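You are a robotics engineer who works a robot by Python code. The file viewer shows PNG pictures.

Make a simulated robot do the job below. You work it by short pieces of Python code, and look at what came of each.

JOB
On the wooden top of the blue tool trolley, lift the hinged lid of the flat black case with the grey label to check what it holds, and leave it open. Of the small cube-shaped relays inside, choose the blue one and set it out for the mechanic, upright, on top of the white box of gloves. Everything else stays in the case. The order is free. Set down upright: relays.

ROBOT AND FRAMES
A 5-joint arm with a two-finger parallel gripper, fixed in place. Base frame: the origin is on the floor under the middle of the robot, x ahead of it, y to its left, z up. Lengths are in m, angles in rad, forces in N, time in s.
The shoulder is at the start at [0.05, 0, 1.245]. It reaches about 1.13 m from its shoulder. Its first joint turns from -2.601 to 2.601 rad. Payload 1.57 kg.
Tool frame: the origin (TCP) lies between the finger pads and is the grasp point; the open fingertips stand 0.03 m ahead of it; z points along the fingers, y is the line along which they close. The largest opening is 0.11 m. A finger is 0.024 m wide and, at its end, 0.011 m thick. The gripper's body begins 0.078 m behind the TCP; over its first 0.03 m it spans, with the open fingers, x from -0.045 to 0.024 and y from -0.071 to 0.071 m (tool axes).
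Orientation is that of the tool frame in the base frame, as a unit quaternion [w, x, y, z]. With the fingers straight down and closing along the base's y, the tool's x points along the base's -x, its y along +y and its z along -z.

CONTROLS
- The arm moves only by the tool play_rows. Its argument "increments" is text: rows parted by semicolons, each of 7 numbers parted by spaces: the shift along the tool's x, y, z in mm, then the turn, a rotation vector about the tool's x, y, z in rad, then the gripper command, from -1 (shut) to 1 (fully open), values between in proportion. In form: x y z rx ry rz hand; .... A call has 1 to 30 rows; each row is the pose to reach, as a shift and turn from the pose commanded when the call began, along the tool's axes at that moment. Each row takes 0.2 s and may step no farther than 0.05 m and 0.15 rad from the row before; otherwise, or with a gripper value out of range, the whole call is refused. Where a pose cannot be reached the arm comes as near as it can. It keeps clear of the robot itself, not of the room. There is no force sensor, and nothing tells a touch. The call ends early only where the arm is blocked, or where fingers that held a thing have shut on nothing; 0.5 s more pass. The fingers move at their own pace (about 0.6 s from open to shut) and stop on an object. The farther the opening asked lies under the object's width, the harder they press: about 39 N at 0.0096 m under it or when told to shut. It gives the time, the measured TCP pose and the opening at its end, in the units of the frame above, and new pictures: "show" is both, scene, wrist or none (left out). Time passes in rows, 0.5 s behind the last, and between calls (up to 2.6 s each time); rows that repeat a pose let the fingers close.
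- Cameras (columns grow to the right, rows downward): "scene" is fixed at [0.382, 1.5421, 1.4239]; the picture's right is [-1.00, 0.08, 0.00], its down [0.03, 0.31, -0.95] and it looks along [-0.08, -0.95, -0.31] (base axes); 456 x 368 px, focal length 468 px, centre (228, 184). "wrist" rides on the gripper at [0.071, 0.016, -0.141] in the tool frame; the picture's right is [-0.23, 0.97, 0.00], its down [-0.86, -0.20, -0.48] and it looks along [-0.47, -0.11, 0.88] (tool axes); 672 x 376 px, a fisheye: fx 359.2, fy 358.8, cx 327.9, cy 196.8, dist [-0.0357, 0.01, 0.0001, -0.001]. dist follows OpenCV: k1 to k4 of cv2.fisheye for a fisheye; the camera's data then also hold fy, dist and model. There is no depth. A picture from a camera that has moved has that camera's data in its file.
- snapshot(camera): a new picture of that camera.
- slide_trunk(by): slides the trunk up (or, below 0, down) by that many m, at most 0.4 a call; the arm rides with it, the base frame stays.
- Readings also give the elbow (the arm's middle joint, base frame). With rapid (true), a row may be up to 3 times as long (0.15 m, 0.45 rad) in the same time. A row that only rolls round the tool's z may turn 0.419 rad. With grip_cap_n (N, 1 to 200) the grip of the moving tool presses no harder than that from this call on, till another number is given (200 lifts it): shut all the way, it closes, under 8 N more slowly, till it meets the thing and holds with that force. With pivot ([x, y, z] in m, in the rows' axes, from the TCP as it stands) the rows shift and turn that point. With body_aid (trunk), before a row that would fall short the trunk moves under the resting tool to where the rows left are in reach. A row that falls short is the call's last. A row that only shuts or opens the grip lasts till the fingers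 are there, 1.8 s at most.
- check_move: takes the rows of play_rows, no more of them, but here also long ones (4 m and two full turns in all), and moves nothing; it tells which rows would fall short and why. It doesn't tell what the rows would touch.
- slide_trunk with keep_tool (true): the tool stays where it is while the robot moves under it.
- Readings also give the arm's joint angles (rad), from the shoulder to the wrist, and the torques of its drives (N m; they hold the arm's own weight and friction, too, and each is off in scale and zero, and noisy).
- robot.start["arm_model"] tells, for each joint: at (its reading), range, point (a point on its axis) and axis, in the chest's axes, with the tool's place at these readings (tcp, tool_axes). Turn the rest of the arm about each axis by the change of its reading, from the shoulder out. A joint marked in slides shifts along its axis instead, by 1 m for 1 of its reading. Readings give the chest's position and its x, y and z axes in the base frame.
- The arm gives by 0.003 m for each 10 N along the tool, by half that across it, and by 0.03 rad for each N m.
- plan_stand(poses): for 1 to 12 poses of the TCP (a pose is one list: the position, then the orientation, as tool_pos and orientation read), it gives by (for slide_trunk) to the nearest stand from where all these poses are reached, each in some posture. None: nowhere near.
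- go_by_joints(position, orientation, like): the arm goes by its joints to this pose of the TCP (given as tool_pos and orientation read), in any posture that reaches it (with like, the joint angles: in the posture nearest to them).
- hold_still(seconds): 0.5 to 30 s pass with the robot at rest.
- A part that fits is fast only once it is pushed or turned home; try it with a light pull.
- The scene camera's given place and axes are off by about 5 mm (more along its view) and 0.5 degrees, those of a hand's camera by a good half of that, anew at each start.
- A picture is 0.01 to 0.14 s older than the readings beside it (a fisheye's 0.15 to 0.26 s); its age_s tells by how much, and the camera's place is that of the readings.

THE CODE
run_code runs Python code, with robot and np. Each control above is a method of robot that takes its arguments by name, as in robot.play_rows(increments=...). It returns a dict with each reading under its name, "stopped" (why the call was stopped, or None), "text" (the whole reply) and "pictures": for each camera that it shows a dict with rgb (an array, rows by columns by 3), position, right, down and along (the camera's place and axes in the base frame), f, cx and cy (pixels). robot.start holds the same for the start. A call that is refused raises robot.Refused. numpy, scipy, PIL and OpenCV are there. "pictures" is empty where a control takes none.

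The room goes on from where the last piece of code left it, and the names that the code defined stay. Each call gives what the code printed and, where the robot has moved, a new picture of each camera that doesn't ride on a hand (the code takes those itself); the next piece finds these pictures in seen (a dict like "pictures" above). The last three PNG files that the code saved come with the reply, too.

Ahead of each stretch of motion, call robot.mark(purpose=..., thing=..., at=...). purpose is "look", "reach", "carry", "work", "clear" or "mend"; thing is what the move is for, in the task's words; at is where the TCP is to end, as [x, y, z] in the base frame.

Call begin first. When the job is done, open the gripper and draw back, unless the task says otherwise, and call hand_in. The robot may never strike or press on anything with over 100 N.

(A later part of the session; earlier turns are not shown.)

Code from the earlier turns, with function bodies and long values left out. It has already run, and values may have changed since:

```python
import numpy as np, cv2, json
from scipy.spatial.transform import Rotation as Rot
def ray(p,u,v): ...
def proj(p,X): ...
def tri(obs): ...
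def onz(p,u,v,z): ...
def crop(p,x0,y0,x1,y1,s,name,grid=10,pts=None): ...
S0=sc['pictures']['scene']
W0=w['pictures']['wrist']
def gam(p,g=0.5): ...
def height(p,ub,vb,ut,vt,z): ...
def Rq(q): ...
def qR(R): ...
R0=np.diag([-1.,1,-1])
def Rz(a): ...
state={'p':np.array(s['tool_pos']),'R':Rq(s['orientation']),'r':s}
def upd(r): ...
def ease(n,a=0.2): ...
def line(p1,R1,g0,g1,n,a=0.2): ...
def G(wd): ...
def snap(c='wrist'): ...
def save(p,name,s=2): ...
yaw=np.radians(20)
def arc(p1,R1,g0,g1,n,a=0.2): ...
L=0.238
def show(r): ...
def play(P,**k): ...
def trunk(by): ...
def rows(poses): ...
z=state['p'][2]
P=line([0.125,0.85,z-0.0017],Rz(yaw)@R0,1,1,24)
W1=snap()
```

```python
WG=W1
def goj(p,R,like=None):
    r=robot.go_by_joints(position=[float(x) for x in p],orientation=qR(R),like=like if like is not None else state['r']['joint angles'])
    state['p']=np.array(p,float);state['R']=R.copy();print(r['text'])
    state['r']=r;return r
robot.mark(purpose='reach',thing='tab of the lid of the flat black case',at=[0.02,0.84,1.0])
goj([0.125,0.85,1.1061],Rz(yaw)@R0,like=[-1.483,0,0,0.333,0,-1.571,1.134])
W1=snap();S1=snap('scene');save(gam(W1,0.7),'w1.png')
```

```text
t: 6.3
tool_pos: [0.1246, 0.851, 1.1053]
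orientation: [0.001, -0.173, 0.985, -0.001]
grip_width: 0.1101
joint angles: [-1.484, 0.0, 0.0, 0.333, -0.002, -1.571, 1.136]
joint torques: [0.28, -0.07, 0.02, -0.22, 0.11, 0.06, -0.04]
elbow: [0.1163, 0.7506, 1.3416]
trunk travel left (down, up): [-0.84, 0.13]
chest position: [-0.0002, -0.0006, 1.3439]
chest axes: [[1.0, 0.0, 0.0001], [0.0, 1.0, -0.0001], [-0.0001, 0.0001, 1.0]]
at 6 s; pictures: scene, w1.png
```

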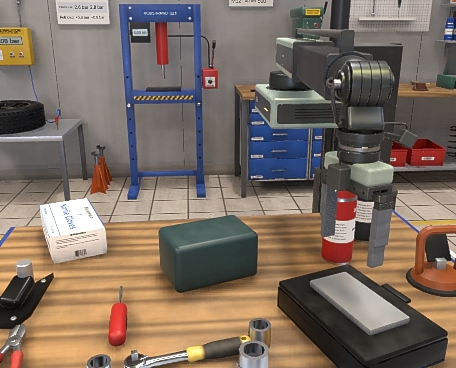

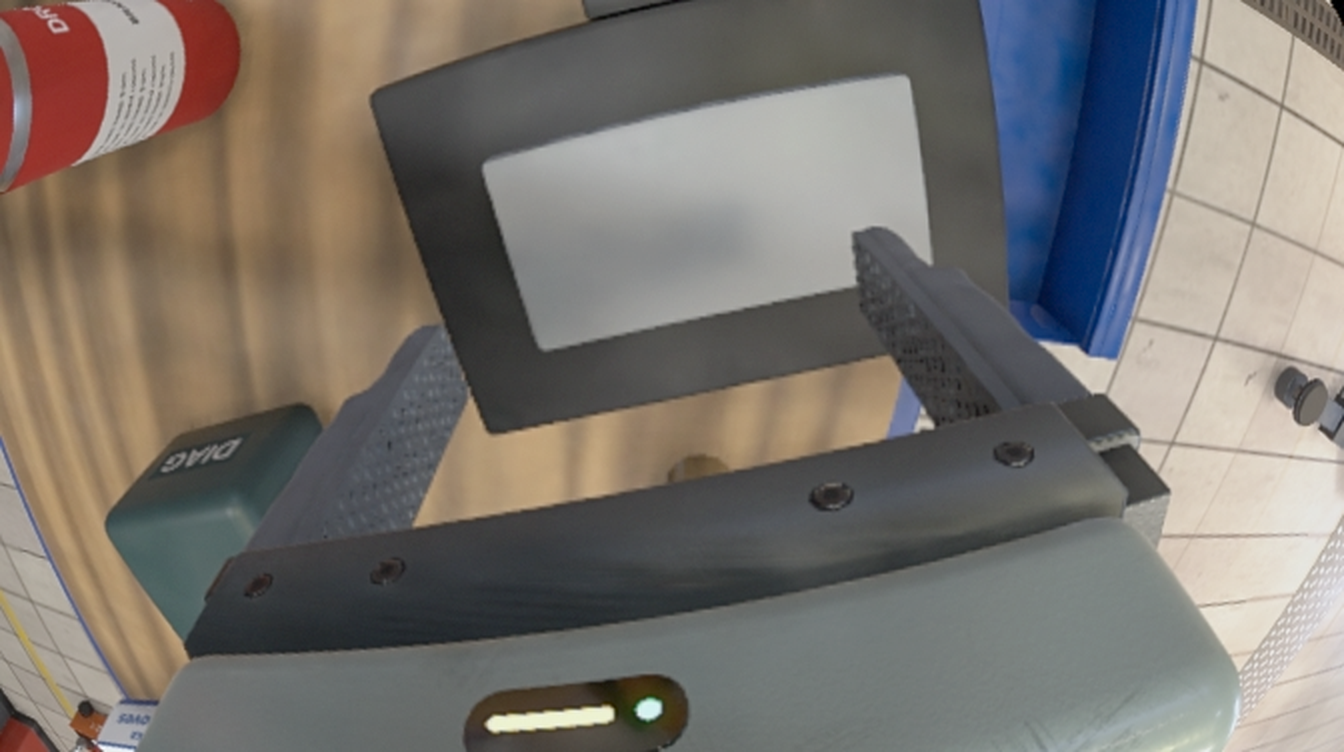

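```python
for nm,a_,b_ in [('lid front near',(348.5,264),(369/2,95/2)),('lid hinge near',(279.5,282),(490/2,435/2)),('label fn',(345.5,271),(482/2,163/2)),('label ff',(410.3,317),(908/2,73/2)),('label hn',(310,281),(541/2,351/2))]:
    print(nm,tri([(S0,*a_),(W1,*b_)]))
print(tri([(S0,42/3,681/3),(W0,1060/2,318/2),(WG,828/2,415/2)]))
print(tri([(W0,1060/2,318/2),(WG,828/2,415/2)]))
print('glove',tri([(S0,50,236.5),(WG,1254/2,130/2)]),tri([(S0,87,198),(WG,755/2,75/2)]))
print('tab',onz(W1,587/2,20/2,0.975))
Pn=line([0.02,0.835,state['p'][2]],Rz(yaw)@R0,1,G(0.085),8,0.4)
for dz in (-0.003,-0.002,-0.001,0,0.001,0.002,0.003):
    print(dz,robot.check_move(increments=rows([(p+[0,0,dz],R,g) for p,R,g in Pn]))['text'][:150])
```

```text
lid front near (array([0.0794, 0.7378, 0.9854]), [0.002, 0.002])
lid hinge near (array([0.2254, 0.7894, 0.982 ]), [0.001, 0.001])
label fn (array([0.1021, 0.7868, 0.9977]), [0.0016, 0.0016])
label ff (array([0.0474, 0.9334, 0.9938]), [0.0032, 0.0032])
label hn (array([0.1751, 0.8123, 0.9949]), [0.0014, 0.0014])
(array([0.8431, 0.3673, 0.9272]), [0.0066, 0.0048, 0.0018])
(array([0.8397, 0.3666, 0.9265]), [0.0015, 0.0015])
glove (array([0.6908, 0.5814, 0.9951]), [0.0006, 0.0006]) (array([0.658 , 0.3445, 0.9973]), [0.0013, 0.0013])
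tab [0.0494 0.816  0.975 ]
-0.003 would fall short: row 1, 2 (row 1: the arm can't take that pose from this posture; short by 0.003 m and 0.0 rad; no clear posture reaches the last pos
-0.002 every row is in reach
-0.001 every row is in reach
0 every row is in reach
0.001 every row is in reach
0.002 would fall short: row 3, 4, 5, 6, 7, 8 (row 3: the arm can't take that pose from this posture; short by 0.009 m and 0.0 rad; no clear posture reaches 
0.003 would fall short: row 1, 2, 3, 4, 5, 6, 7, 8 (row 1: the arm can't take that pose from this posture; short by 0.004 m and 0.0 rad; no clear posture re
at 6 s; pictures: scene
```

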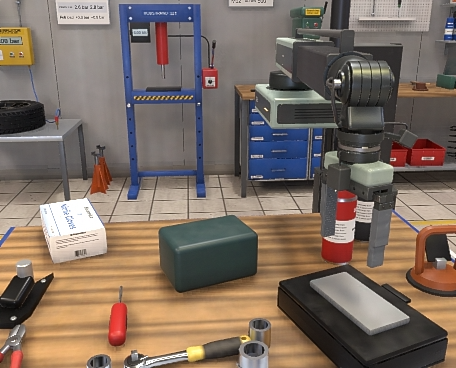

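```python
def play(P,**k):
    inc=rows(P);c=robot.check_move(increments=inc)
    if 'every row is in reach' not in c['text']:
        raise RuntimeError(c['text'])
    r=robot.play_rows(increments=inc,**k)
    v=np.array(inc.split(';')[-1].split(),float)
    state['p']=state['p']+state['R']@v[:3]/1000;state['R']=state['R']@Rot.from_rotvec(v[3:6]).as_matrix()
    if r['stopped'] or 'out of reach' in r['text']:
        print('!!!',r['text']);state['p']=np.array(r['tool_pos']);state['R']=Rq(r['orientation'])
    return show(r)
Pn=line([0.025,0.848,state['p'][2]-0.0005],Rz(yaw)@R0,1,G(0.085),8,0.4)
play(Pn)
W2=snap();S2=snap('scene');save(gam(W2,0.7),'w2.png')
```

```text
t 8.2 stopped None pos [0.0247, 0.8491, 1.1064] q [0.0, -0.173, 0.985, 0.0] w 0.0849 H 1.3444
  j [-1.597, 0.0, 0.0, 0.328, 0.002, -1.571, 1.251] tq [-0.69, -0.06, 0.01, -0.33, 0.11, 0.02, 0.05]
  cmd [0.025  0.848  1.1056] [ 0.    -0.174  0.985  0.   ]
at 8 s; pictures: scene, w2.png
```

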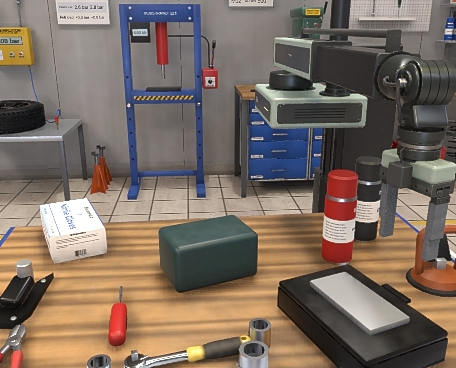

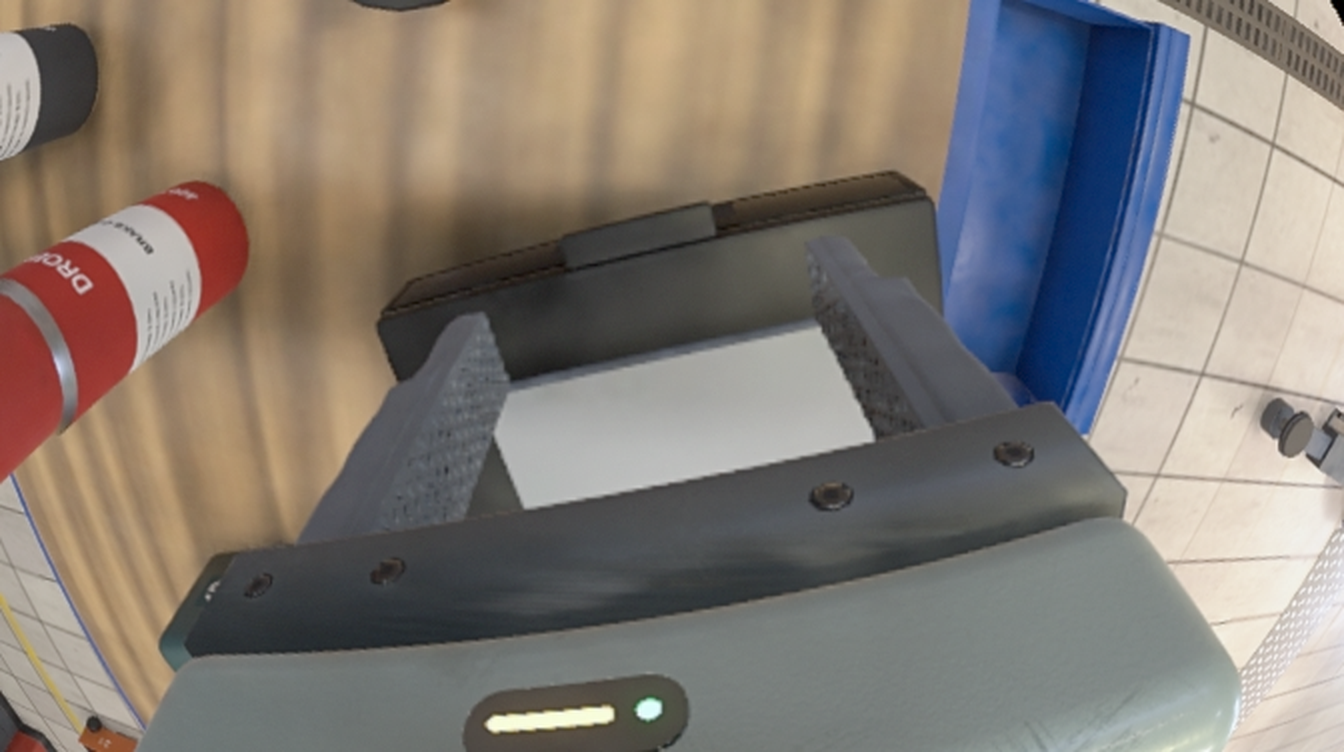

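```python
def avg(c='wrist',n=6):
    ps=[snap(c) for _ in range(n)];q=dict(ps[0]);q['rgb']=np.mean([p['rgb'].astype(float) for p in ps],0).round().astype(np.uint8);return q
W2=avg();S2=avg('scene')
crop(gam(W2,0.55),180,80,330,210,8,'a.png')
crop(gam(W2,0.55),330,70,480,200,8,'b.png')
crop(gam(S2,0.55),370,270,425,315,20,'c.png',grid=5)
```

```text
at 8 s; pictures: a.png, b.png, c.png
```

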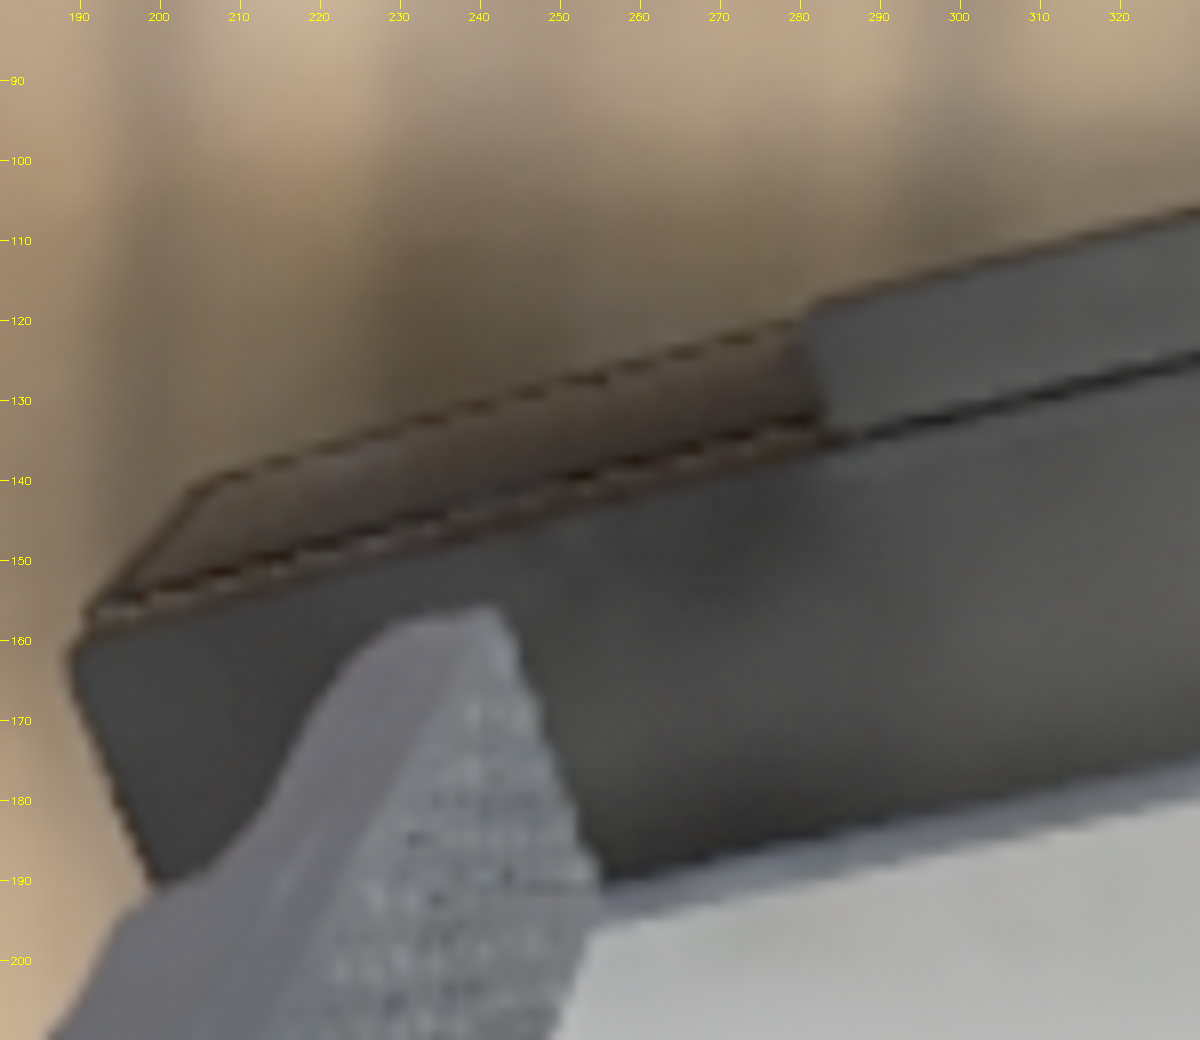

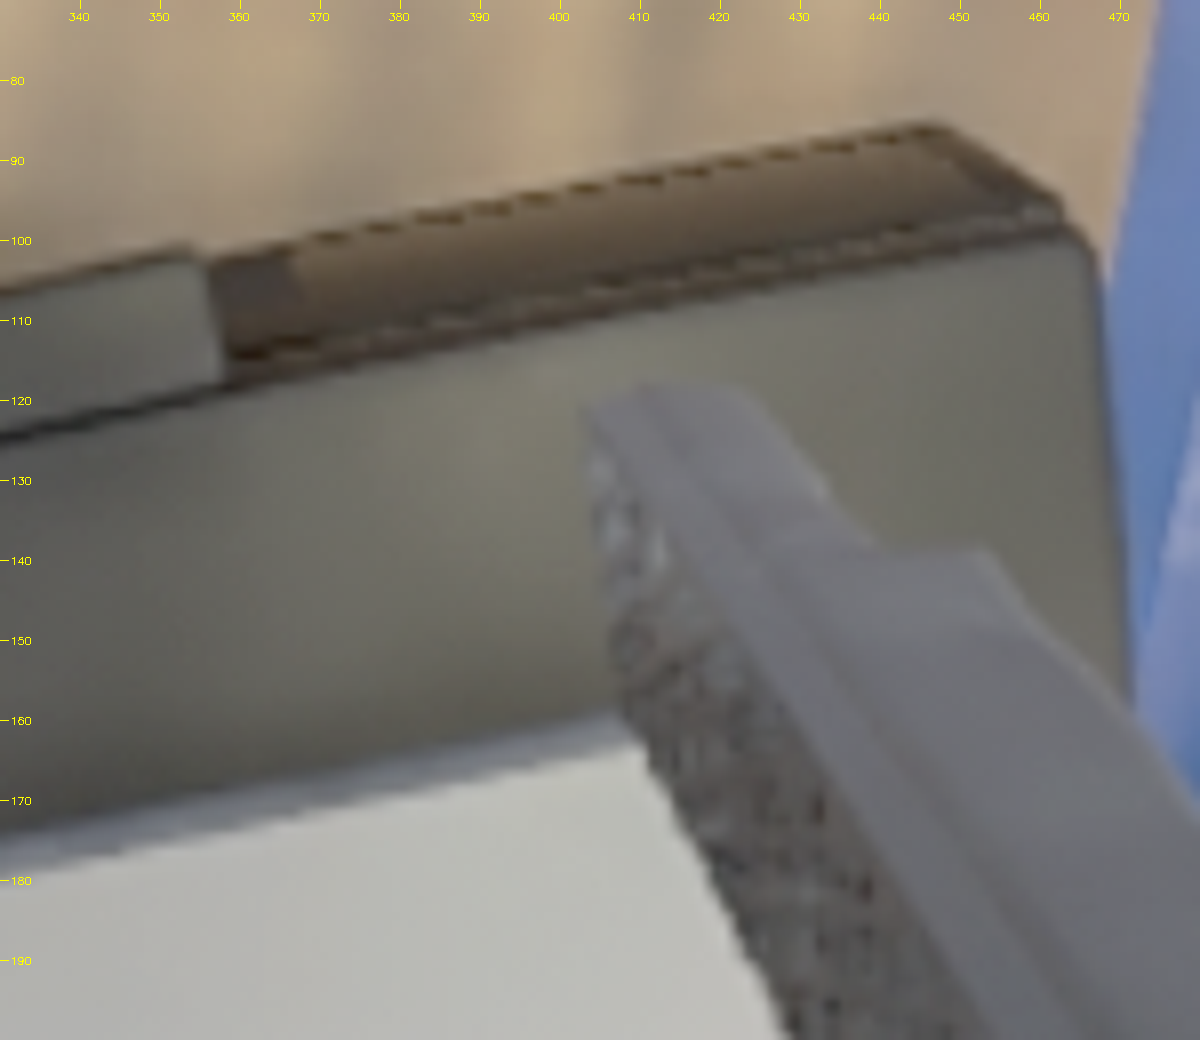

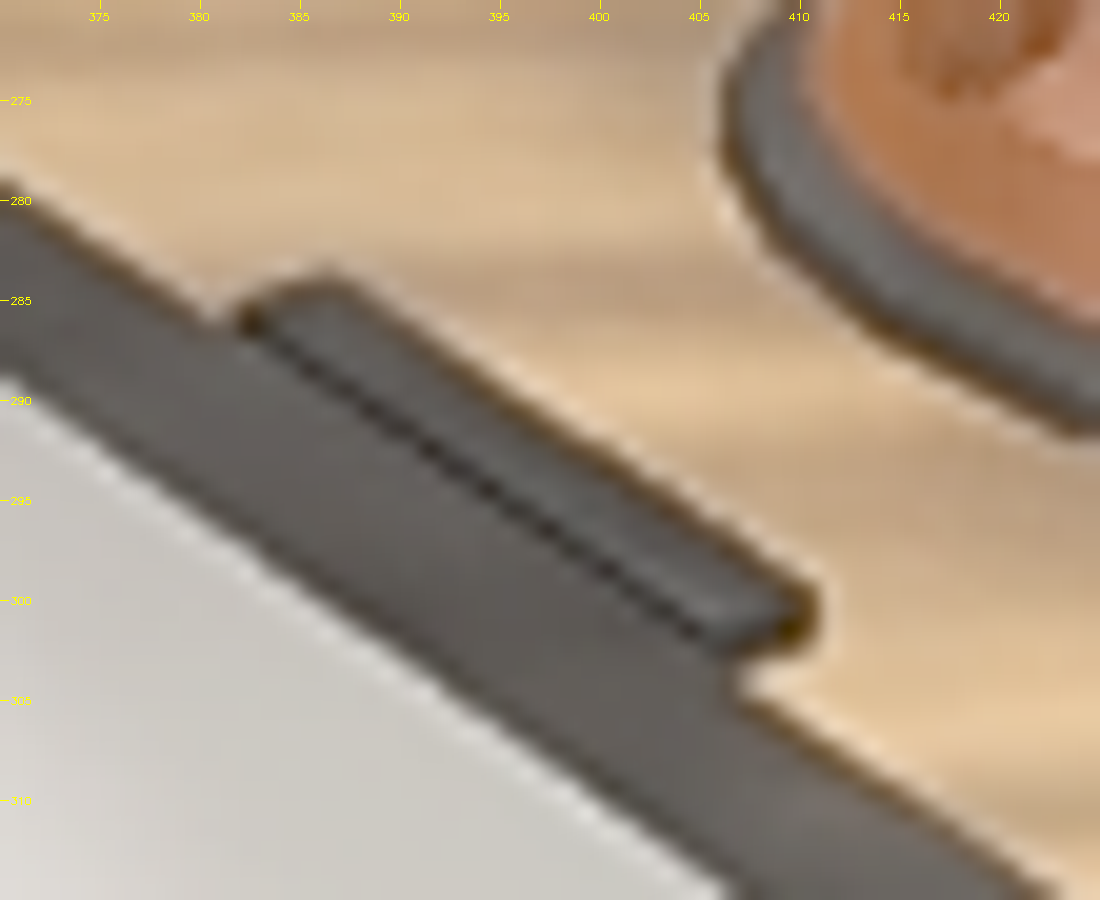

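```python
def tips(r,wd):
    p=np.array(r[0]);R=r[1]
    return np.array([p+R@np.array([sx*0.012,sy*(wd/2+o),0.03]) for sy in(-1,1) for o in (0,0.011) for sx in (1,-1)])
T1=([0.1246,0.851,1.1053],Rq([0.001,-0.173,0.985,-0.001]));T2=([0.0247,0.8491,1.1064],Rq([0,-0.173,0.985,0]))
print(proj(W2,tips(T2,0.085)))
print(proj(S1,tips(T1,0.11)));print(proj(S2,tips(T2,0.085)))
crop(gam(S1,0.7),310,210,400,285,12,'a.png',grid=5,pts=proj(S1,tips(T1,0.11)))
crop(gam(S2,0.7),366,210,456,285,12,'b.png',grid=5,pts=proj(S2,tips(T2,0.085)))
crop(gam(W1,0.6),170,0,330,110,8,'c.png')
```

```text
[[245.1158 155.345 ]
 [258.9405 194.5833]
 [226.2994 160.1386]
 [240.7346 198.5751]
 [406.0804 119.6811]
 [412.5656 162.253 ]
 [426.7557 115.7862]
 [432.217  158.2921]]
[[333.1136 234.746 ]
 [321.9572 237.0909]
 [329.3923 232.4223]
 [318.3201 234.7142]
 [375.5672 261.2545]
 [363.5162 264.2484]
 [380.4181 264.2835]
 [368.2728 267.3566]]
[[392.0903 234.5414]
 [381.5911 236.9086]
 [387.6977 232.2288]
 [377.2679 234.5427]
 [429.7295 254.3575]
 [418.6812 257.2063]
 [435.1376 257.2046]
 [424.0172 260.1264]]
at 8 s; pictures: a.png, b.png, c.png
```

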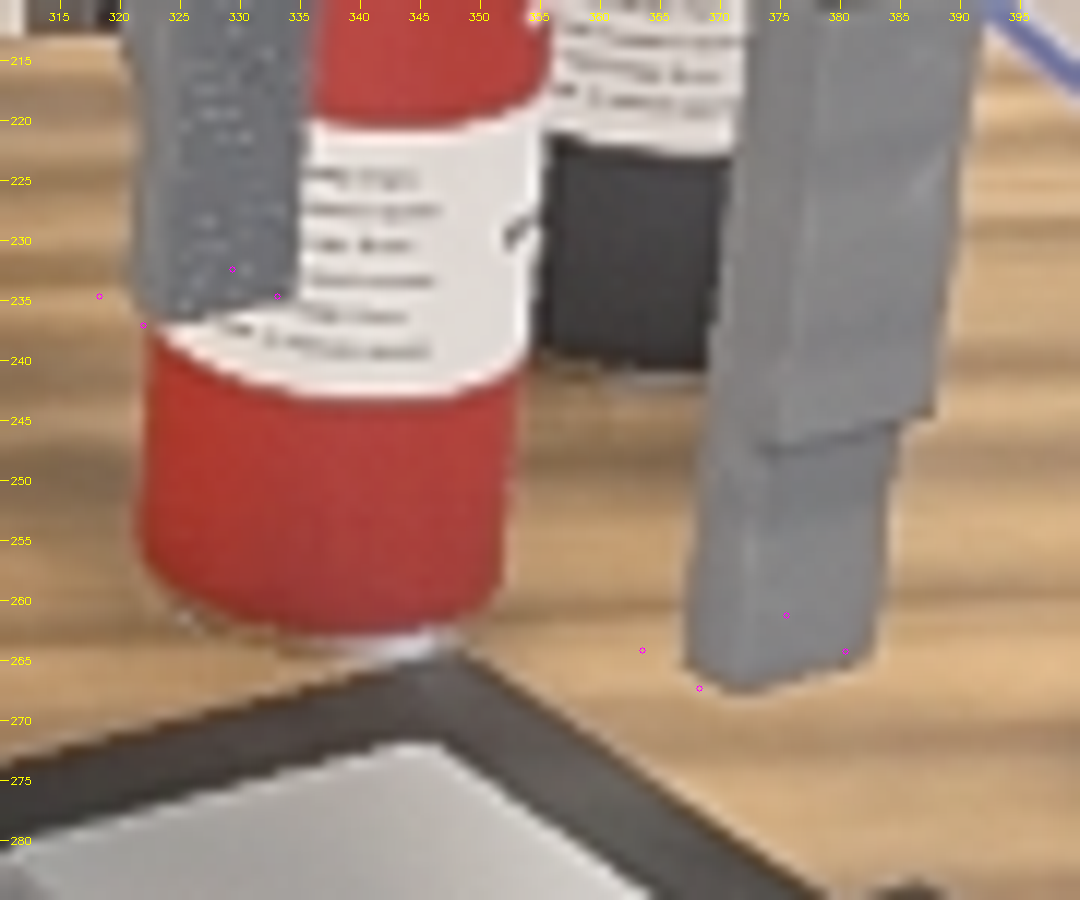

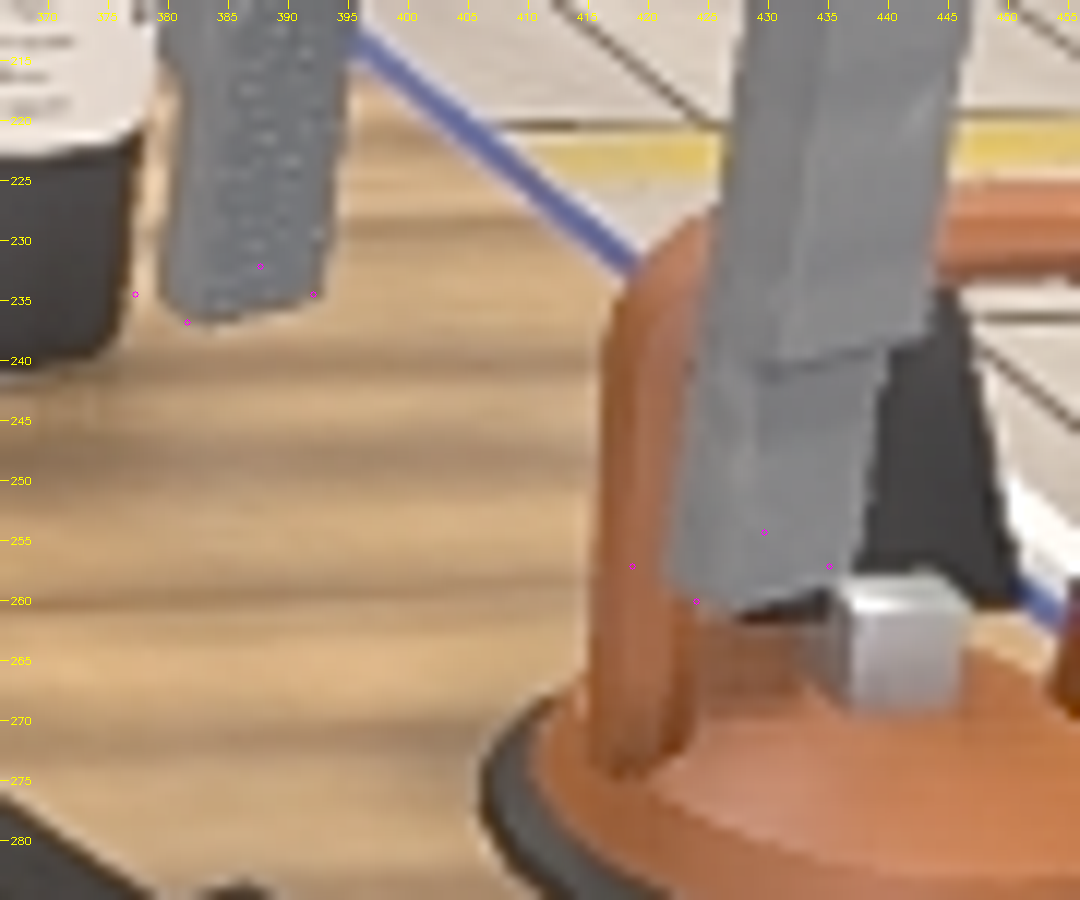

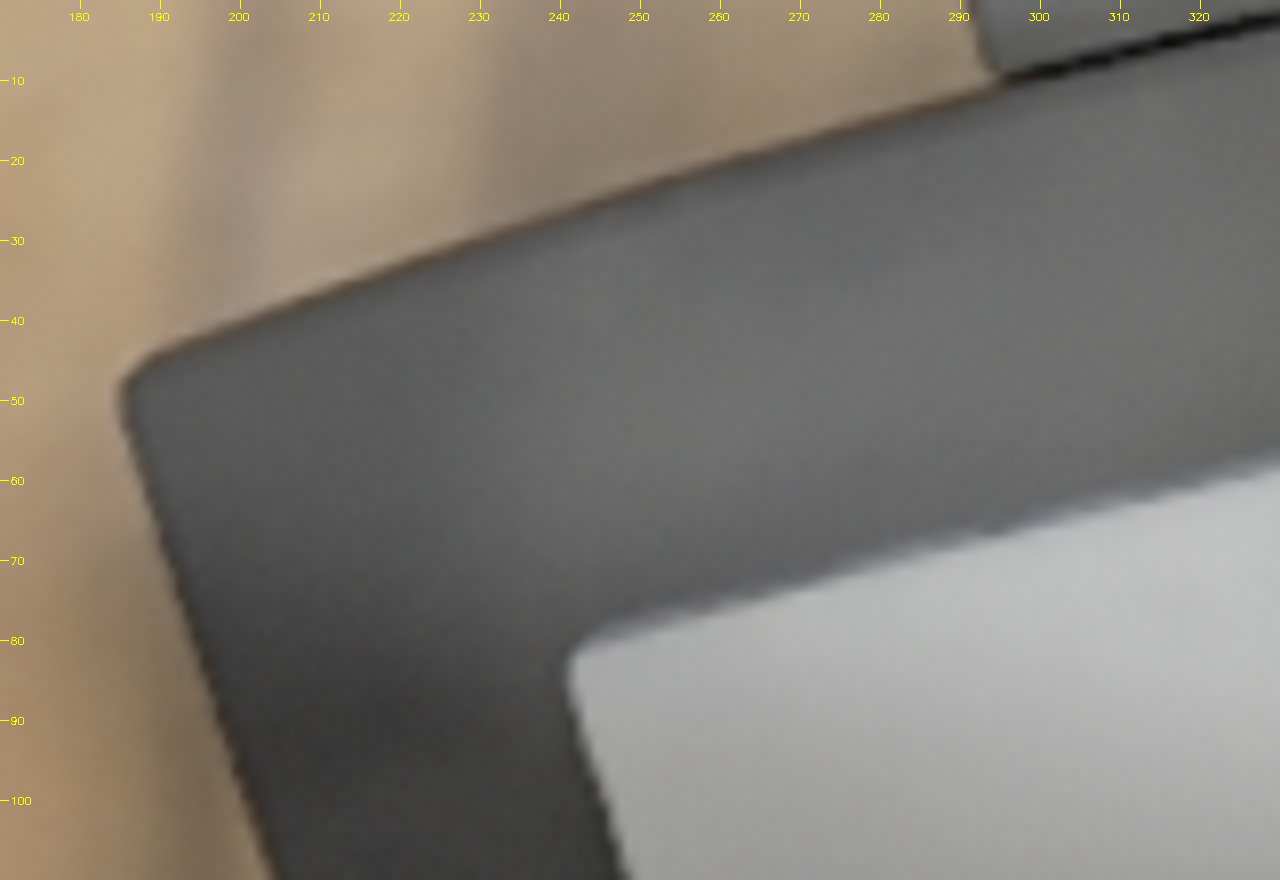

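```python
from scipy.optimize import least_squares
def adj(p,d):
    q=dict(p);M=np.c_[p['right'],p['down'],p['along']];M2=M@Rot.from_rotvec(d[3:6]).as_matrix()
    q['position']=np.array(p['position'])+M@d[:3];q['right'],q['down'],q['along']=M2.T;return q
names=['cx','cy','zl','yaw','a','b','tw','tl','la','lb','lh','zt','fw']
x0=np.r_[np.zeros(12),0.11,0.875,0.983,np.radians(20),0.08,0.12,0.012,0.03,0.04,0.08,0.008,0.927,0.0115]
def cpts(m):
    u=Rz(m['yaw'])@[-1,0,0];v=Rz(m['yaw'])@[0,1,0];c=np.array([m['cx'],m['cy'],m['zl']]);Z=np.array([0,0,1.]);D={}
    for f,su in(('F',1),('H',-1)):
        for n,sv in(('N',-1),('F',1)):
            D['lid'+f+n]=c+su*m['a']*u+sv*m['b']*v
            D['bot'+f+n]=D['lid'+f+n]+Z*(m['zt']-m['zl'])
            D['lab'+f+n]=c+su*m['la']*u+sv*m['lb']*v+Z*m['lh']
    for n,sv in(('N',-1),('F',1)):
        D['ti'+n]=c+m['a']*u+sv*m['tl']*v;D['to'+n]=D['ti'+n]+m['tw']*u
    return D
OBS=[(S0,dict(lidFN=(348.3,263.7),lidHN=(278.8,282),lidFF=(448.3,332),lidHF=(366.5,361.5),labFN=(345.7,271),labFF=(410.6,317.2),labHN=(309.5,281),labHF=(370.5,330.3),botHN=(277.5,306.3),botFF=(444.7,360.5),toN=(386.7,283.2),toF=(411.3,299.3))),
(W1,dict(lidFN=(183.8,46),lidHN=(245,218),labFN=(240.3,81.5),labFF=(454.3,36),labHN=(270.5,176),tiN=(293.3,11))),
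(W2,dict(lidFN=(187.7,160.8),lidFF=(467,99.3),tiN=(283.8,135.8),tiF=(358.6,118),toN=(278.7,118.5),toF=(355.3,100),botFN=(204,140),botFF=(448,84.5)))]
FO=[(W2,T2,[((1,-0.0425),(243,155.3)),((-1,-0.0425),(256,191)),((1,0.0425),(402.7,120)),((-1,0.0425),(407.5,159.5))]),
(W1,T1,[((1,-0.055),(221,162)),((-1,-0.055),(234.5,197)),((1,0.055),(426.3,116)),((-1,0.055),(430.5,154))]),
(S1,T1,[((1,-0.055),(334.7,234.7)),((-1,-0.055),(324,237.2)),((-1,0.055),(366.7,265.3)),((-1,0.066),(371.3,268.2)),((1,0.066),(382.9,265))]),
(S2,T2,[((1,-0.0425),(393.2,235)),((-1,-0.0425),(382.8,237.3)),((-1,0.0425),(421.2,258.3)),((-1,0.0535),(426.5,261))])]
def res(x,verbose=False):
    m=dict(zip(names,x[12:12+len(names)]));D=cpts(m);r=[];e=x[12+len(names):]
    for i,(p,o) in enumerate(OBS):
        q=adj(adj(p,x[:6]),e[6*i:6*i+6]) if 'model' in p else adj(p,x[6:12])
        for k,uv in o.items():
            d=proj(q,D[k])[0]-uv;r+=list(d/0.6)
            if verbose: print(i,k,d.round(1),end='; ')
    for p,T,l in FO:
        q=adj(p,x[:6] if 'model' in p else x[6:12])
        for (sx,y),uv in l:
            d=proj(q,np.array(T[0])+T[1]@[sx*m['fw'],y,0.03])[0]-uv;r+=list(d/0.9)
            if verbose: print('f',d.round(1),end='; ')
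    r+=list(x[:3]/0.003)+list(x[3:6]/0.005)+list(x[6:9]/[0.005,0.005,0.01])+list(x[9:12]/0.009)
    r+=list(e/np.tile([0.0006]*3+[0.002]*3,len(OBS)))
    return np.array(r)
def fit():
    global X,M
    sol=least_squares(res,np.r_[x0,np.zeros(6*len(OBS))],x_scale=0.003);X=sol.x;res(X,True)
    sd=np.sqrt(np.diag(np.linalg.inv(sol.jac.T@sol.jac)))
    M=dict(zip(names,X[12:]));print();print(X[:6],X[6:12]);print({k:(round(float(v),4),round(float(s_),4)) for (k,v),s_ in zip(M.items(),sd[12:])})
    for k,v in cpts(M).items():
        if k[:2] in('li','ti','to'):print(k,v)
fit()
def cal(p): return adj(p,X[:6] if 'model' in p else X[6:12])
for T,p in((T1,W1),(T2,W2)):
    print(T[1].T@(p['position']-T[0]),T[1].T@p['along'])
```

```text
0 lidFN [0.1 0.3]; 0 lidHN [-0.2 -0.2]; 0 lidFF [ 0.3 -0.3]; 0 lidHF [0.1 0.2]; 0 labFN [-0.3  0.5]; 0 labFF [-0.4 -0.2]; 0 labHN [ 0.2 -0.1]; 0 labHF [-0. -0.]; 0 botHN [0.3 0. ]; 0 botFF [-0.9 -0.6]; 0 toN [-0.2  0.4]; 0 toF [0.5 1. ]; 1 lidFN [-0.5  0.1]; 1 lidHN [-0.5  0.4]; 1 labFN [ 0.  -0.4]; 1 labFF [ 0.6 -0. ]; 1 labHN [ 0.2 -0. ]; 1 tiN [ 0.1 -0.4]; 2 lidFN [-1.   0.3]; 2 lidFF [-0.2 -1.1]; 2 tiN [ 0.2 -0.4]; 2 tiF [0.6 0.4]; 2 toN [ 0.2 -0.4]; 2 toF [-0.1  0.3]; 2 botFN [1.  0.4]; 2 botFF [-0.7  0.8]; f [ 0.2 -0.3]; f [-0.  -0.2]; f [-0.7 -0.5]; f [ 0.7 -1. ]; f [ 0.6 -0.3]; f [ 0.4 -0.3]; f [-0.9  0.8]; f [-0.1  1.8]; f [-0.6  0.4]; f [-0.3  0.1]; f [-0.5 -0.3]; f [-0.2 -0.1]; f [-0.5  0.1]; f [ 0.6 -0.4]; f [ 1.2 -0.4]; f [ 0.7 -0.8]; f [ 0.9 -0.6]; 
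[ 0.0025  0.0005 -0.002  -0.0041 -0.0033  0.0005] [-0.0008 -0.0032  0.0105 -0.0037  0.0011  0.0045]
{'cx': (0.1132, 0.0006), 'cy': (0.8735, 0.0006), 'zl': (0.9834, 0.0009), 'yaw': (0.3497, 0.003), 'a': (0.0789, 0.0004), 'b': (0.1186, 0.0005), 'tw': (0.0148, 0.0004), 'tl': (0.0301, 0.0002), 'la': (0.0392, 0.0003), 'lb': (0.0789, 0.0004), 'lh': (0.013, 0.0006), 'zt': (0.9317, 0.0013), 'fw': (0.0111, 0.0002)}
lidFN [0.0797 0.735  0.9834]
lidFF [-0.0016  0.9579  0.9834]
lidHN [0.228  0.7891 0.9834]
lidHF [0.1467 1.012  0.9834]
tiN [0.0493 0.8181 0.9834]
toN [0.0354 0.813  0.9834]
tiF [0.0287 0.8748 0.9834]
toF [0.0148 0.8697 0.9834]
[ 0.0693  0.0153 -0.1409] [-0.4648 -0.1065  0.8789]
[ 0.0687  0.0153 -0.1419] [-0.464  -0.1085  0.8792]
at 8 s; pictures: none, as the robot has not moved
```

```python
S0c=cal(S0)
print('mast',onz(S0c,332.3,126.5,1.135),'shoulder',onz(S0c,289.5,118,1.135))
print('red',height(S0c,336.5,257,343,173.5,0.931),'black',height(S0c,364,236,369.5,160,0.931))
for ang in (96,98,100,102,104,106,108,110,115,120):
    a_=np.radians(ang);p1=[0.05+0.80*np.cos(a_),0.80*np.sin(a_),state['p'][2]]
    print(ang,robot.check_move(increments=rows(arc(p1,state['R'],0.5,0.5,20)))['text'][:260])
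```

```text
mast [-0.0534  0.1528  1.135 ] shoulder [0.0467 0.0005 1.135 ]
red (array([0.0595, 0.6056, 0.931 ]), array([0.0595, 0.6056, 1.1282])) black (array([-0.0422,  0.5026,  0.931 ]), array([-0.0383,  0.501 ,  1.1261]))
96 every row is in reach
98 every row is in reach
100 every row is in reach
102 would fall short: row 16, 17, 18, 19, 20 (row 16: the arm would meet the robot's body; short by 0.01 m and 0.0 rad; no clear posture reaches the last pose from here; with body_aid the robot looks for a place from which the rows are in reach)
104 would fall short: row 14, 15, 16, 17, 18, 19, 20 (row 14: the arm would meet the robot's body; short by 0.015 m and 0.0 rad; no clear posture reaches the last pose from here; with body_aid the robot looks for a place from which the rows are in reach)
106 would fall short: row 12, 13, 14, 15, 16, 17, 18, 19, 20 (row 12: the arm would meet the robot's body; short by 0.01 m and 0.0 rad; no clear posture reaches the last pose from here; with body_aid the robot looks for a place from which the rows are in reach)
108 would fall short: row 11, 12, 13, 14, 15, 16, 17, 18, 19, 20 (row 11: the arm would meet the robot's body; short by 0.013 m and 0.0 rad; no clear posture reaches the last pose from here; with body_aid the robot looks for a place from which the rows are in reac
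110 would fall short: row 10, 11, 12, 13, 14, 15, 16, 17, 18, 19, 20 (row 10: the arm would meet the robot's body; short by 0.013 m and 0.0 rad; no clear posture reaches the last pose from here; with body_aid the robot looks for a place from which the rows are in 
115 would fall short: row 8, 9, 10, 11, 12, 13, 14, 15, 16, 17, 18, 19, 20 (row 8: the arm would meet the robot's body; short by 0.007 m and 0.0 rad; no clear posture reaches the last pose from here; with body_aid the robot looks for a place from which the rows ar
120 would fall short: row 7, 8, 9, 10, 11, 12, 13, 14, 15, 16, 17, 18, 19, 20 (row 7: the arm would meet the robot's body; short by 0.008 m and 0.0 rad; no clear posture reaches the last pose from here; with body_aid the robot looks for a place from which the rows
at 8 s; pictures: scene
```

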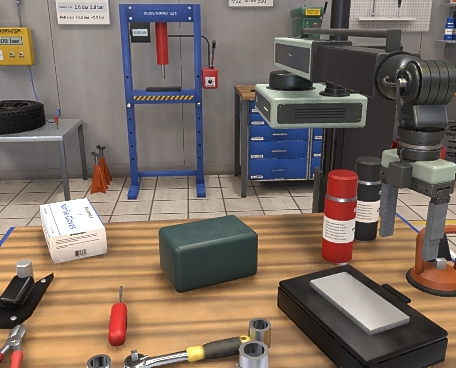

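```python
Z=np.array([0,0,1.])
def setframe():
    global Sd,Vd,O,HG,RHO
    Sd=Rz(M['yaw'])@[1,0,0];Vd=Rz(M['yaw'])@[0,1,0]
    O=np.array([M['cx'],M['cy'],0])-M['a']*Sd      # front edge of lid, centre, z=0
    HG=np.array([2*M['a'],M['zl']-0.004]);RHO=2*M['a']+M['tw']
setframe()
def W(s_,v_,z_): return O+s_*Sd+v_*Vd+z_*Z
def toS(P): P=np.atleast_2d(P)-O;return np.c_[P@Sd,P@Vd,P[:,2]]
def ik(p,R):
    w_=p-L*R[:,2];a=np.arctan2(w_[1],w_[0]-0.05);r=np.hypot(w_[1],w_[0]-0.05)
    Rl=Rz(-a)@R;zz=Rl[:,2]
    pit=-np.arccos(zz[0]);rol=np.arctan2(zz[1],-zz[2])
    Rb=Rot.from_rotvec([rol,0,0]).as_matrix()@Rot.from_rotvec([0,-(pit+np.pi/2),0]).as_matrix()@R0
    D=Rb.T@Rl;j7=np.arctan2(D[1,0],D[0,0])
    return np.array([np.degrees(a),r,w_[2],rol,pit,j7])
print(ik(state['p'],state['R']))
def box(x,y,z,d=0.004):
    g=[np.linspace(a,b,max(2,int(abs(b-a)/d)+1)) for a,b in(x,y,z)]
    A=np.stack(np.meshgrid(*g,indexing='ij'),-1);m=np.ones(A.shape[:3],bool);m[1:-1,1:-1,1:-1]=False;return A[m]
BODY=np.r_[box((-0.045,0.024),(-0.075,0.075),(-0.125,-0.078),0.006),box((-0.03,0.03),(-0.03,0.03),(-0.27,-0.125),0.01)]
CAM=box((0.056,0.096),(-0.003,0.037),(-0.172,-0.132),0.008)
def fing(wd,sg): 
    F=np.r_[box((-0.012,0.012),(wd/2,wd/2+0.011),(0,0.03),0.002),box((-0.013,0.013),(wd/2,wd/2+0.02),(-0.078,0),0.004)];F[:,1]*=sg;return F
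def dbox(P,lo,hi):
    q=np.maximum(np.array(lo)-P,P-np.array(hi));return (np.linalg.norm(np.maximum(q,0),axis=1)+np.minimum(q.max(1),0)).min()
def dcyl(P,c,r,top):
    q=np.c_[np.linalg.norm(P[:,:2]-c,axis=1)-r,P[:,2]-top];return (np.linalg.norm(np.maximum(q,0),axis=1)+np.minimum(q.max(1),0)).min()
def dlid(P,th,tab=True):
    Q=toS(P);ds=Q[:,0]-HG[0];dz=Q[:,2]-HG[1]
    A=np.c_[-ds*np.cos(th)+dz*np.sin(th),Q[:,1],ds*np.sin(th)+dz*np.cos(th)]
    d=min(dbox(A,(0,-M['b'],0),(HG[0],M['b'],0.004)),dbox(A,(0.04,-0.079,0),(0.118,0.079,0.017)))
    return min(d,dbox(A,(HG[0],-0.03,0),(RHO,0.03,0.004))) if tab else d
def dcase(P): return dbox(toS(P),(0,-M['b'],0.9),(HG[0],M['b'],HG[1]))
def dobs(P): return min(dcyl(P,[0.0595,0.6056],0.034,1.129),dcyl(P,[-0.04,0.502],0.034,1.128)),dcyl(P,[-0.17,0.70],0.12,1.045)
def hookpose(corner,beta,psi,up):
    # corner: (s,v,z) of the hooking pad's lowest corner; returns R, and the corner's tool x and the finger's side
    d=np.sin(beta)*Sd-np.cos(beta)*Z;n=np.cos(beta)*Sd+np.sin(beta)*Z
    zt_=np.cos(psi)*d+np.sin(psi)*Vd;y=n*up;x=np.cross(y,zt_)
    return np.c_[x,y,zt_]
from scipy.optimize import brentq
def pose_at(corner,beta,wd,up,H=None,psi=0):
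    c=np.array([-0.012*up,-up*wd/2,0.03])
    def f(ps):
        R=hookpose(corner,beta,ps,up);p=W(*corner)-R@c;return p,R
    if H is not None:
        psi=brentq(lambda ps:(f(ps)[0]-L*f(ps)[1][:,2])[2]-H,0.045,1.6)
    return (*f(psi),psi)
def corner_at(th,beta,e,v):
    E=HG+RHO*np.array([-np.cos(th),np.sin(th)])
    if beta+th<np.pi/2: c=E+e*np.array([np.sin(beta),-np.cos(beta)])
    else: c=HG+(RHO-e)*np.array([-np.cos(th),np.sin(th)])
    return (c[0],v,c[1])
def report(p,R,wd,th,up):
    T=lambda A:A@R.T+p
    B=T(np.r_[BODY,CAM]);F1=T(fing(wd,-up));F2=T(fing(wd,up))
    return ' '.join('%7.3f'%v for v in ik(p,R))+' | body-lid %.3f cans %.3f suct %.3f hook-lid %.4f hook-case %.4f other-lid %.4f'%(dlid(B,th),*dobs(B),dlid(F1,th),dcase(F1),dlid(F2,th))
rad=np.radians
for up in (1,-1):
  for b in (28,32,36,40):
    for wd in (0.085,0.11):
      p,R,ps=pose_at(corner_at(0,rad(b),0.012/np.sin(rad(b)),-0.012),rad(b),wd,up,psi=0)
      print(up,b,wd,report(p,R,wd,0,up))
```

```text
[91.6886  0.8484  1.3436  0.     -1.5708  1.2512]
1 28 0.085  96.758   0.821   1.213  -0.478  -1.463   2.936 | body-lid 0.079 cans 0.154 suct 0.037 hook-lid 0.0002 hook-case 0.0028 other-lid 0.0003
1 28 0.11  96.010   0.824   1.219  -0.476  -1.457   2.925 | body-lid 0.079 cans 0.154 suct 0.049 hook-lid 0.0002 hook-case 0.0028 other-lid 0.0121
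1 32 0.085  97.965   0.817   1.210  -0.549  -1.460   2.962 | body-lid 0.082 cans 0.154 suct 0.029 hook-lid 0.0005 hook-case 0.0028 other-lid 0.0088
1 32 0.11  97.240   0.819   1.217  -0.547  -1.453   2.951 | body-lid 0.082 cans 0.154 suct 0.041 hook-lid 0.0005 hook-case 0.0028 other-lid 0.0221
1 36 0.085  99.147   0.814   1.205  -0.620  -1.460   2.987 | body-lid 0.084 cans 0.154 suct 0.021 hook-lid 0.0003 hook-case 0.0028 other-lid 0.0164
1 36 0.11  98.449   0.816   1.212  -0.619  -1.452   2.977 | body-lid 0.084 cans 0.154 suct 0.033 hook-lid 0.0003 hook-case 0.0028 other-lid 0.0311
1 40 0.085 100.297   0.811   1.198  -0.691  -1.462   3.011 | body-lid 0.086 cans 0.154 suct 0.012 hook-lid 0.0005 hook-case 0.0028 other-lid 0.0233
1 40 0.11  99.631   0.812   1.206  -0.690  -1.454   3.002 | body-lid 0.086 cans 0.154 suct 0.025 hook-lid 0.0005 hook-case 0.0028 other-lid 0.0394
-1 28 0.085  96.758   0.821   1.213  -0.478  -1.463  -0.205 | body-lid 0.079 cans 0.103 suct 0.041 hook-lid 0.0002 hook-case 0.0028 other-lid 0.0003
-1 28 0.11  96.010   0.824   1.219  -0.476  -1.457  -0.217 | body-lid 0.079 cans 0.103 suct 0.053 hook-lid 0.0002 hook-case 0.0028 other-lid 0.0121
-1 32 0.085  97.965   0.817   1.210  -0.549  -1.460  -0.179 | body-lid 0.082 cans 0.103 suct 0.033 hook-lid 0.0005 hook-case 0.0028 other-lid 0.0088
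-1 32 0.11  97.240   0.819   1.217  -0.547  -1.453  -0.190 | body-lid 0.082 cans 0.103 suct 0.045 hook-lid 0.0005 hook-case 0.0028 other-lid 0.0221
-1 36 0.085  99.147   0.814   1.205  -0.620  -1.460  -0.154 | body-lid 0.084 cans 0.103 suct 0.025 hook-lid 0.0003 hook-case 0.0028 other-lid 0.0164
-1 36 0.11  98.449   0.816   1.212  -0.619  -1.452  -0.164 | body-lid 0.084 cans 0.103 suct 0.037 hook-lid 0.0003 hook-case 0.0028 other-lid 0.0311
-1 40 0.085 100.297   0.811   1.198  -0.691  -1.462  -0.131 | body-lid 0.086 cans 0.104 suct 0.016 hook-lid 0.0005 hook-case 0.0028 other-lid 0.0233
-1 40 0.11  99.631   0.812   1.206  -0.690  -1.454  -0.140 | body-lid 0.086 cans 0.103 suct 0.028 hook-lid 0.0005 hook-case 0.0028 other-lid 0.0394
at 8 s; pictures: none, as the robot has not moved
```

```python
from scipy.interpolate import PchipInterpolator as PC
TH=[14,22,32,45,60,75,90,105,120]
fb=PC(TH,[36,40,44,44,38,28,16,4,-5]);fw=PC(TH,[0.10,0.09,0.07,0.05,0.035,0.026,0.024,0.024,0.024])
fe=PC(TH,[0.012,0.014,0.017,0.02,0.02,0.02,0.02,0.02,0.02]);fv=PC(TH,[-0.008,-0.004,0.0,0.004,0.008,0.01,0.01,0.01,0.01])
for up in (1,-1):
    p,R,ps=pose_at(corner_at(rad(14),rad(36),0.012,-0.008),rad(36),0.10,up,psi=rad(10));H=ik(p,R)[2]
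    for t in [14,17,22,32,45,60,75,90,100,110,120]:
        b=rad(float(fb(t)));wd=float(fw(t))
        p,R,ps=pose_at(corner_at(rad(t),b,float(fe(t)),float(fv(t))),b,wd,up,H=H)
        print(up,t,'psi %.0f'%np.degrees(ps),report(p,R,wd,rad(t),up))
```

```text
1 14 psi 10  98.009   0.773   1.256  -0.587  -1.276   2.965 | body-lid 0.090 cans 0.133 suct 0.056 hook-lid 0.0000 hook-case 0.0281 other-lid 0.0519
1 17 psi 16  97.720   0.747   1.256  -0.594  -1.165   2.957 | body-lid 0.087 cans 0.119 suct 0.059 hook-lid 0.0000 hook-case 0.0347 other-lid 0.0546
1 22 psi 22  97.392   0.723   1.256  -0.613  -1.051   2.947 | body-lid 0.084 cans 0.107 suct 0.065 hook-lid 0.0001 hook-case 0.0469 other-lid 0.0559
1 32 psi 29  96.725   0.699   1.256  -0.652  -0.916   2.931 | body-lid 0.075 cans 0.096 suct 0.077 hook-lid 0.0000 hook-case 0.0717 other-lid 0.0514
1 45 psi 41  92.525   0.668   1.256  -0.510  -0.674   2.787 | body-lid 0.055 cans 0.077 suct 0.106 hook-lid 0.0000 hook-case 0.1001 other-lid 0.0456
1 60 psi 53  85.730   0.657   1.256  -0.010  -0.490   2.381 | body-lid 0.033 cans 0.080 suct 0.148 hook-lid -0.0000 hook-case 0.1255 other-lid 0.0283
1 75 psi 61  79.346   0.674   1.256   0.538  -0.517   1.995 | body-lid 0.018 cans 0.106 suct 0.193 hook-lid -0.0000 hook-case 0.1424 other-lid 0.0176
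1 90 psi 65  74.100   0.706   1.256   0.813  -0.642   1.912 | body-lid 0.012 cans 0.142 suct 0.237 hook-lid -0.0000 hook-case 0.1497 other-lid 0.0146
1 100 psi 65  71.291   0.733   1.256   0.886  -0.737   1.966 | body-lid 0.012 cans 0.170 suct 0.265 hook-lid -0.0000 hook-case 0.1497 other-lid 0.0141
1 110 psi 63  69.066   0.763   1.256   0.903  -0.829   2.046 | body-lid 0.015 cans 0.198 suct 0.292 hook-lid -0.0000 hook-case 0.1492 other-lid 0.0132
1 120 psi 60  67.347   0.794   1.256   0.886  -0.922   2.130 | body-lid 0.022 cans 0.226 suct 0.317 hook-lid 0.0000 hook-case 0.1484 other-lid 0.0119
-1 14 psi 10  98.009   0.773   1.256  -0.587  -1.276  -0.177 | body-lid 0.090 cans 0.082 suct 0.057 hook-lid 0.0000 hook-case 0.0281 other-lid 0.0519
-1 17 psi 16  97.720   0.747   1.256  -0.594  -1.165  -0.185 | body-lid 0.087 cans 0.066 suct 0.060 hook-lid 0.0000 hook-case 0.0347 other-lid 0.0546
-1 22 psi 22  97.392   0.723   1.256  -0.613  -1.051  -0.194 | body-lid 0.084 cans 0.052 suct 0.065 hook-lid 0.0001 hook-case 0.0469 other-lid 0.0559
-1 32 psi 29  96.725   0.699   1.256  -0.652  -0.916  -0.210 | body-lid 0.078 cans 0.039 suct 0.077 hook-lid 0.0000 hook-case 0.0717 other-lid 0.0514
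-1 45 psi 41  92.525   0.668   1.256  -0.510  -0.674  -0.354 | body-lid 0.069 cans 0.029 suct 0.106 hook-lid 0.0000 hook-case 0.1001 other-lid 0.0456
-1 60 psi 53  85.730   0.657   1.256  -0.010  -0.490  -0.761 | body-lid 0.050 cans 0.067 suct 0.148 hook-lid -0.0000 hook-case 0.1255 other-lid 0.0283
-1 75 psi 61  79.346   0.674   1.256   0.538  -0.517  -1.147 | body-lid 0.036 cans 0.109 suct 0.193 hook-lid -0.0000 hook-case 0.1424 other-lid 0.0176
-1 90 psi 65  74.100   0.706   1.256   0.813  -0.642  -1.230 | body-lid 0.030 cans 0.147 suct 0.239 hook-lid -0.0000 hook-case 0.1497 other-lid 0.0146
-1 100 psi 65  71.291   0.733   1.256   0.886  -0.737  -1.176 | body-lid 0.031 cans 0.176 suct 0.269 hook-lid -0.0000 hook-case 0.1497 other-lid 0.0141
-1 110 psi 63  69.066   0.763   1.256   0.903  -0.829  -1.095 | body-lid 0.034 cans 0.205 suct 0.297 hook-lid -0.0000 hook-case 0.1492 other-lid 0.0132
-1 120 psi 60  67.347   0.794   1.256   0.886  -0.922  -1.011 | body-lid 0.040 cans 0.235 suct 0.324 hook-lid 0.0000 hook-case 0.1484 other-lid 0.0119
at 8 s; pictures: none, as the robot has not moved
```

```python
UP=-1;B0=rad(36)
Hc=1.3443
p,R,_=pose_at((-0.021,-0.012,1.0),B0,0.10,UP,psi=0);p[2]+=Hc-ik(p,R)[2]
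def like(p,R):
    q=ik(p,R);return [float(v) for v in (-rad(q[0]),0,0,q[1]-0.52,q[3],q[4],q[5])]
print(p,ik(p,R))
def wline(p1,R1,g0,g1,n,a=0.3,dz=0):
    p0,Rr=state['p'],state['R'];w0=p0-L*Rr[:,2];w1=p1-L*R1[:,2];rv=Rot.from_matrix(Rr.T@R1).as_rotvec();out=[]
    for u in ease(n,a):
        Ru=Rr@Rot.from_rotvec(rv*u).as_matrix();out.append((w0+(w1-w0)*u+L*Ru[:,2]+Z*dz*u,Ru,g0+(g1-g0)*u))
    return out
for dz in (-0.003,-0.002,-0.001,0,0.001,0.002,0.003):
    Pn=wline(p,R,G(0.085),G(0.10),18,0.25,dz)
    print(dz,robot.check_move(increments=rows(Pn))['text'][:150])
Pn=wline(p,R,G(0.085),G(0.10),18,0.25)
for a_,b_,g_ in Pn[::3]: print(report(a_,b_,0.1,0,UP))
```

```text
[0.0407 0.8471 1.1518] [99.9854  0.8114  1.3443 -0.621  -1.468  -0.1424]
-0.003 every row is in reach
-0.002 every row is in reach
-0.001 every row is in reach
0 every row is in reach
0.001 every row is in reach
0.002 every row is in reach
0.003 would fall short: row 13, 14, 15, 16, 17, 18 (row 13: the arm can't take that pose from this posture; short by 0.009 m and 0.122 rad; no clear posture
 91.753   0.848   1.344  -0.005  -1.573   1.240 | body-lid 0.187 cans 0.143 suct 0.166 hook-lid 0.0891 hook-case 0.0961 other-lid 0.0889
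 92.733   0.843   1.344  -0.084  -1.605   1.069 | body-lid 0.187 cans 0.135 suct 0.166 hook-lid 0.0904 hook-case 0.0944 other-lid 0.0894
 94.527   0.833   1.344  -0.235  -1.629   0.757 | body-lid 0.192 cans 0.139 suct 0.146 hook-lid 0.0890 hook-case 0.0953 other-lid 0.0991
 96.359   0.825   1.344  -0.385  -1.611   0.444 | body-lid 0.196 cans 0.158 suct 0.131 hook-lid 0.0925 hook-case 0.0996 other-lid 0.1156
 98.227   0.818   1.344  -0.519  -1.552   0.137 | body-lid 0.201 cans 0.155 suct 0.126 hook-lid 0.0993 hook-case 0.1068 other-lid 0.1386
 99.702   0.812   1.344  -0.606  -1.483  -0.098 | body-lid 0.207 cans 0.153 suct 0.128 hook-lid 0.1075 hook-case 0.1145 other-lid 0.1571
at 8 s; pictures: scene
```

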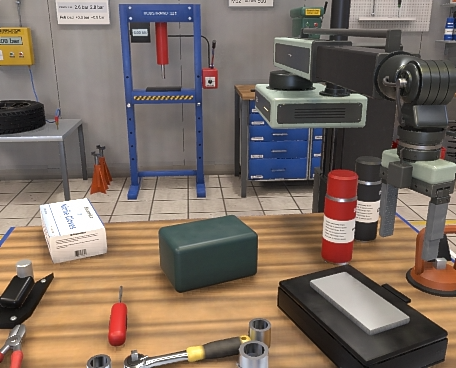

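```python
B0=rad(35)
p,R,_=pose_at((-0.021,-0.012,0.956),B0,0.10,UP,psi=0);pend=p.copy();p[2]+=Hc-ik(p,R)[2]
robot.mark(purpose='reach',thing='tab of the lid of the flat black case',at=[float(v) for v in pend+0.017*Sd])
play(wline(p,R,G(0.085),G(0.10),16,0.25,-0.0008))
W3=avg();S3=avg('scene');save(gam(W3,0.7),'w3.png')
D=cpts(M);pp=proj(cal(W3),np.array(list(D.values())))
print({k:v.round(1) for k,v in zip(D,pp)})
crop(gam(W3,0.55),420,40,620,220,6,'a.png',pts=pp)
```

```text
t 11.9 stopped None pos [0.0416, 0.8478, 1.1483] q [-0.248, 0.782, -0.546, 0.172] w 0.099 H 1.344
  j [-1.74, 0.0, 0.0, 0.291, -0.602, -1.466, -0.15] tq [-0.99, -0.07, 0.02, 0.59, -0.87, 0.01, 0.03]
  cmd [0.0416 0.8474 1.1485] [-0.246  0.781 -0.547  0.172]
{'lidFN': array([416.4, -56.5]), 'botFN': array([436.9, -50.8]), 'labFN': array([374.5,  -1. ]), 'lidFF': array([455.5, 210.7]), 'botFF': array([469.5, 184.2]), 'labFF': array([407.6, 176.2]), 'lidHN': array([266.9, -13.3]), 'botHN': array([299.3, -17.3]), 'labHN': array([298.4,  16.3]), 'lidHF': array([322.8, 192.6]), 'botHF': array([346.2, 171.9]), 'labHF': array([337.3, 169.8]), 'tiN': array([438.7,  50.8]), 'toN': array([456.5,  50. ]), 'tiF': array([448.5, 121.7]), 'toF': array([465.3, 122.4])}
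at 12 s; pictures: scene, w3.png, a.png
```

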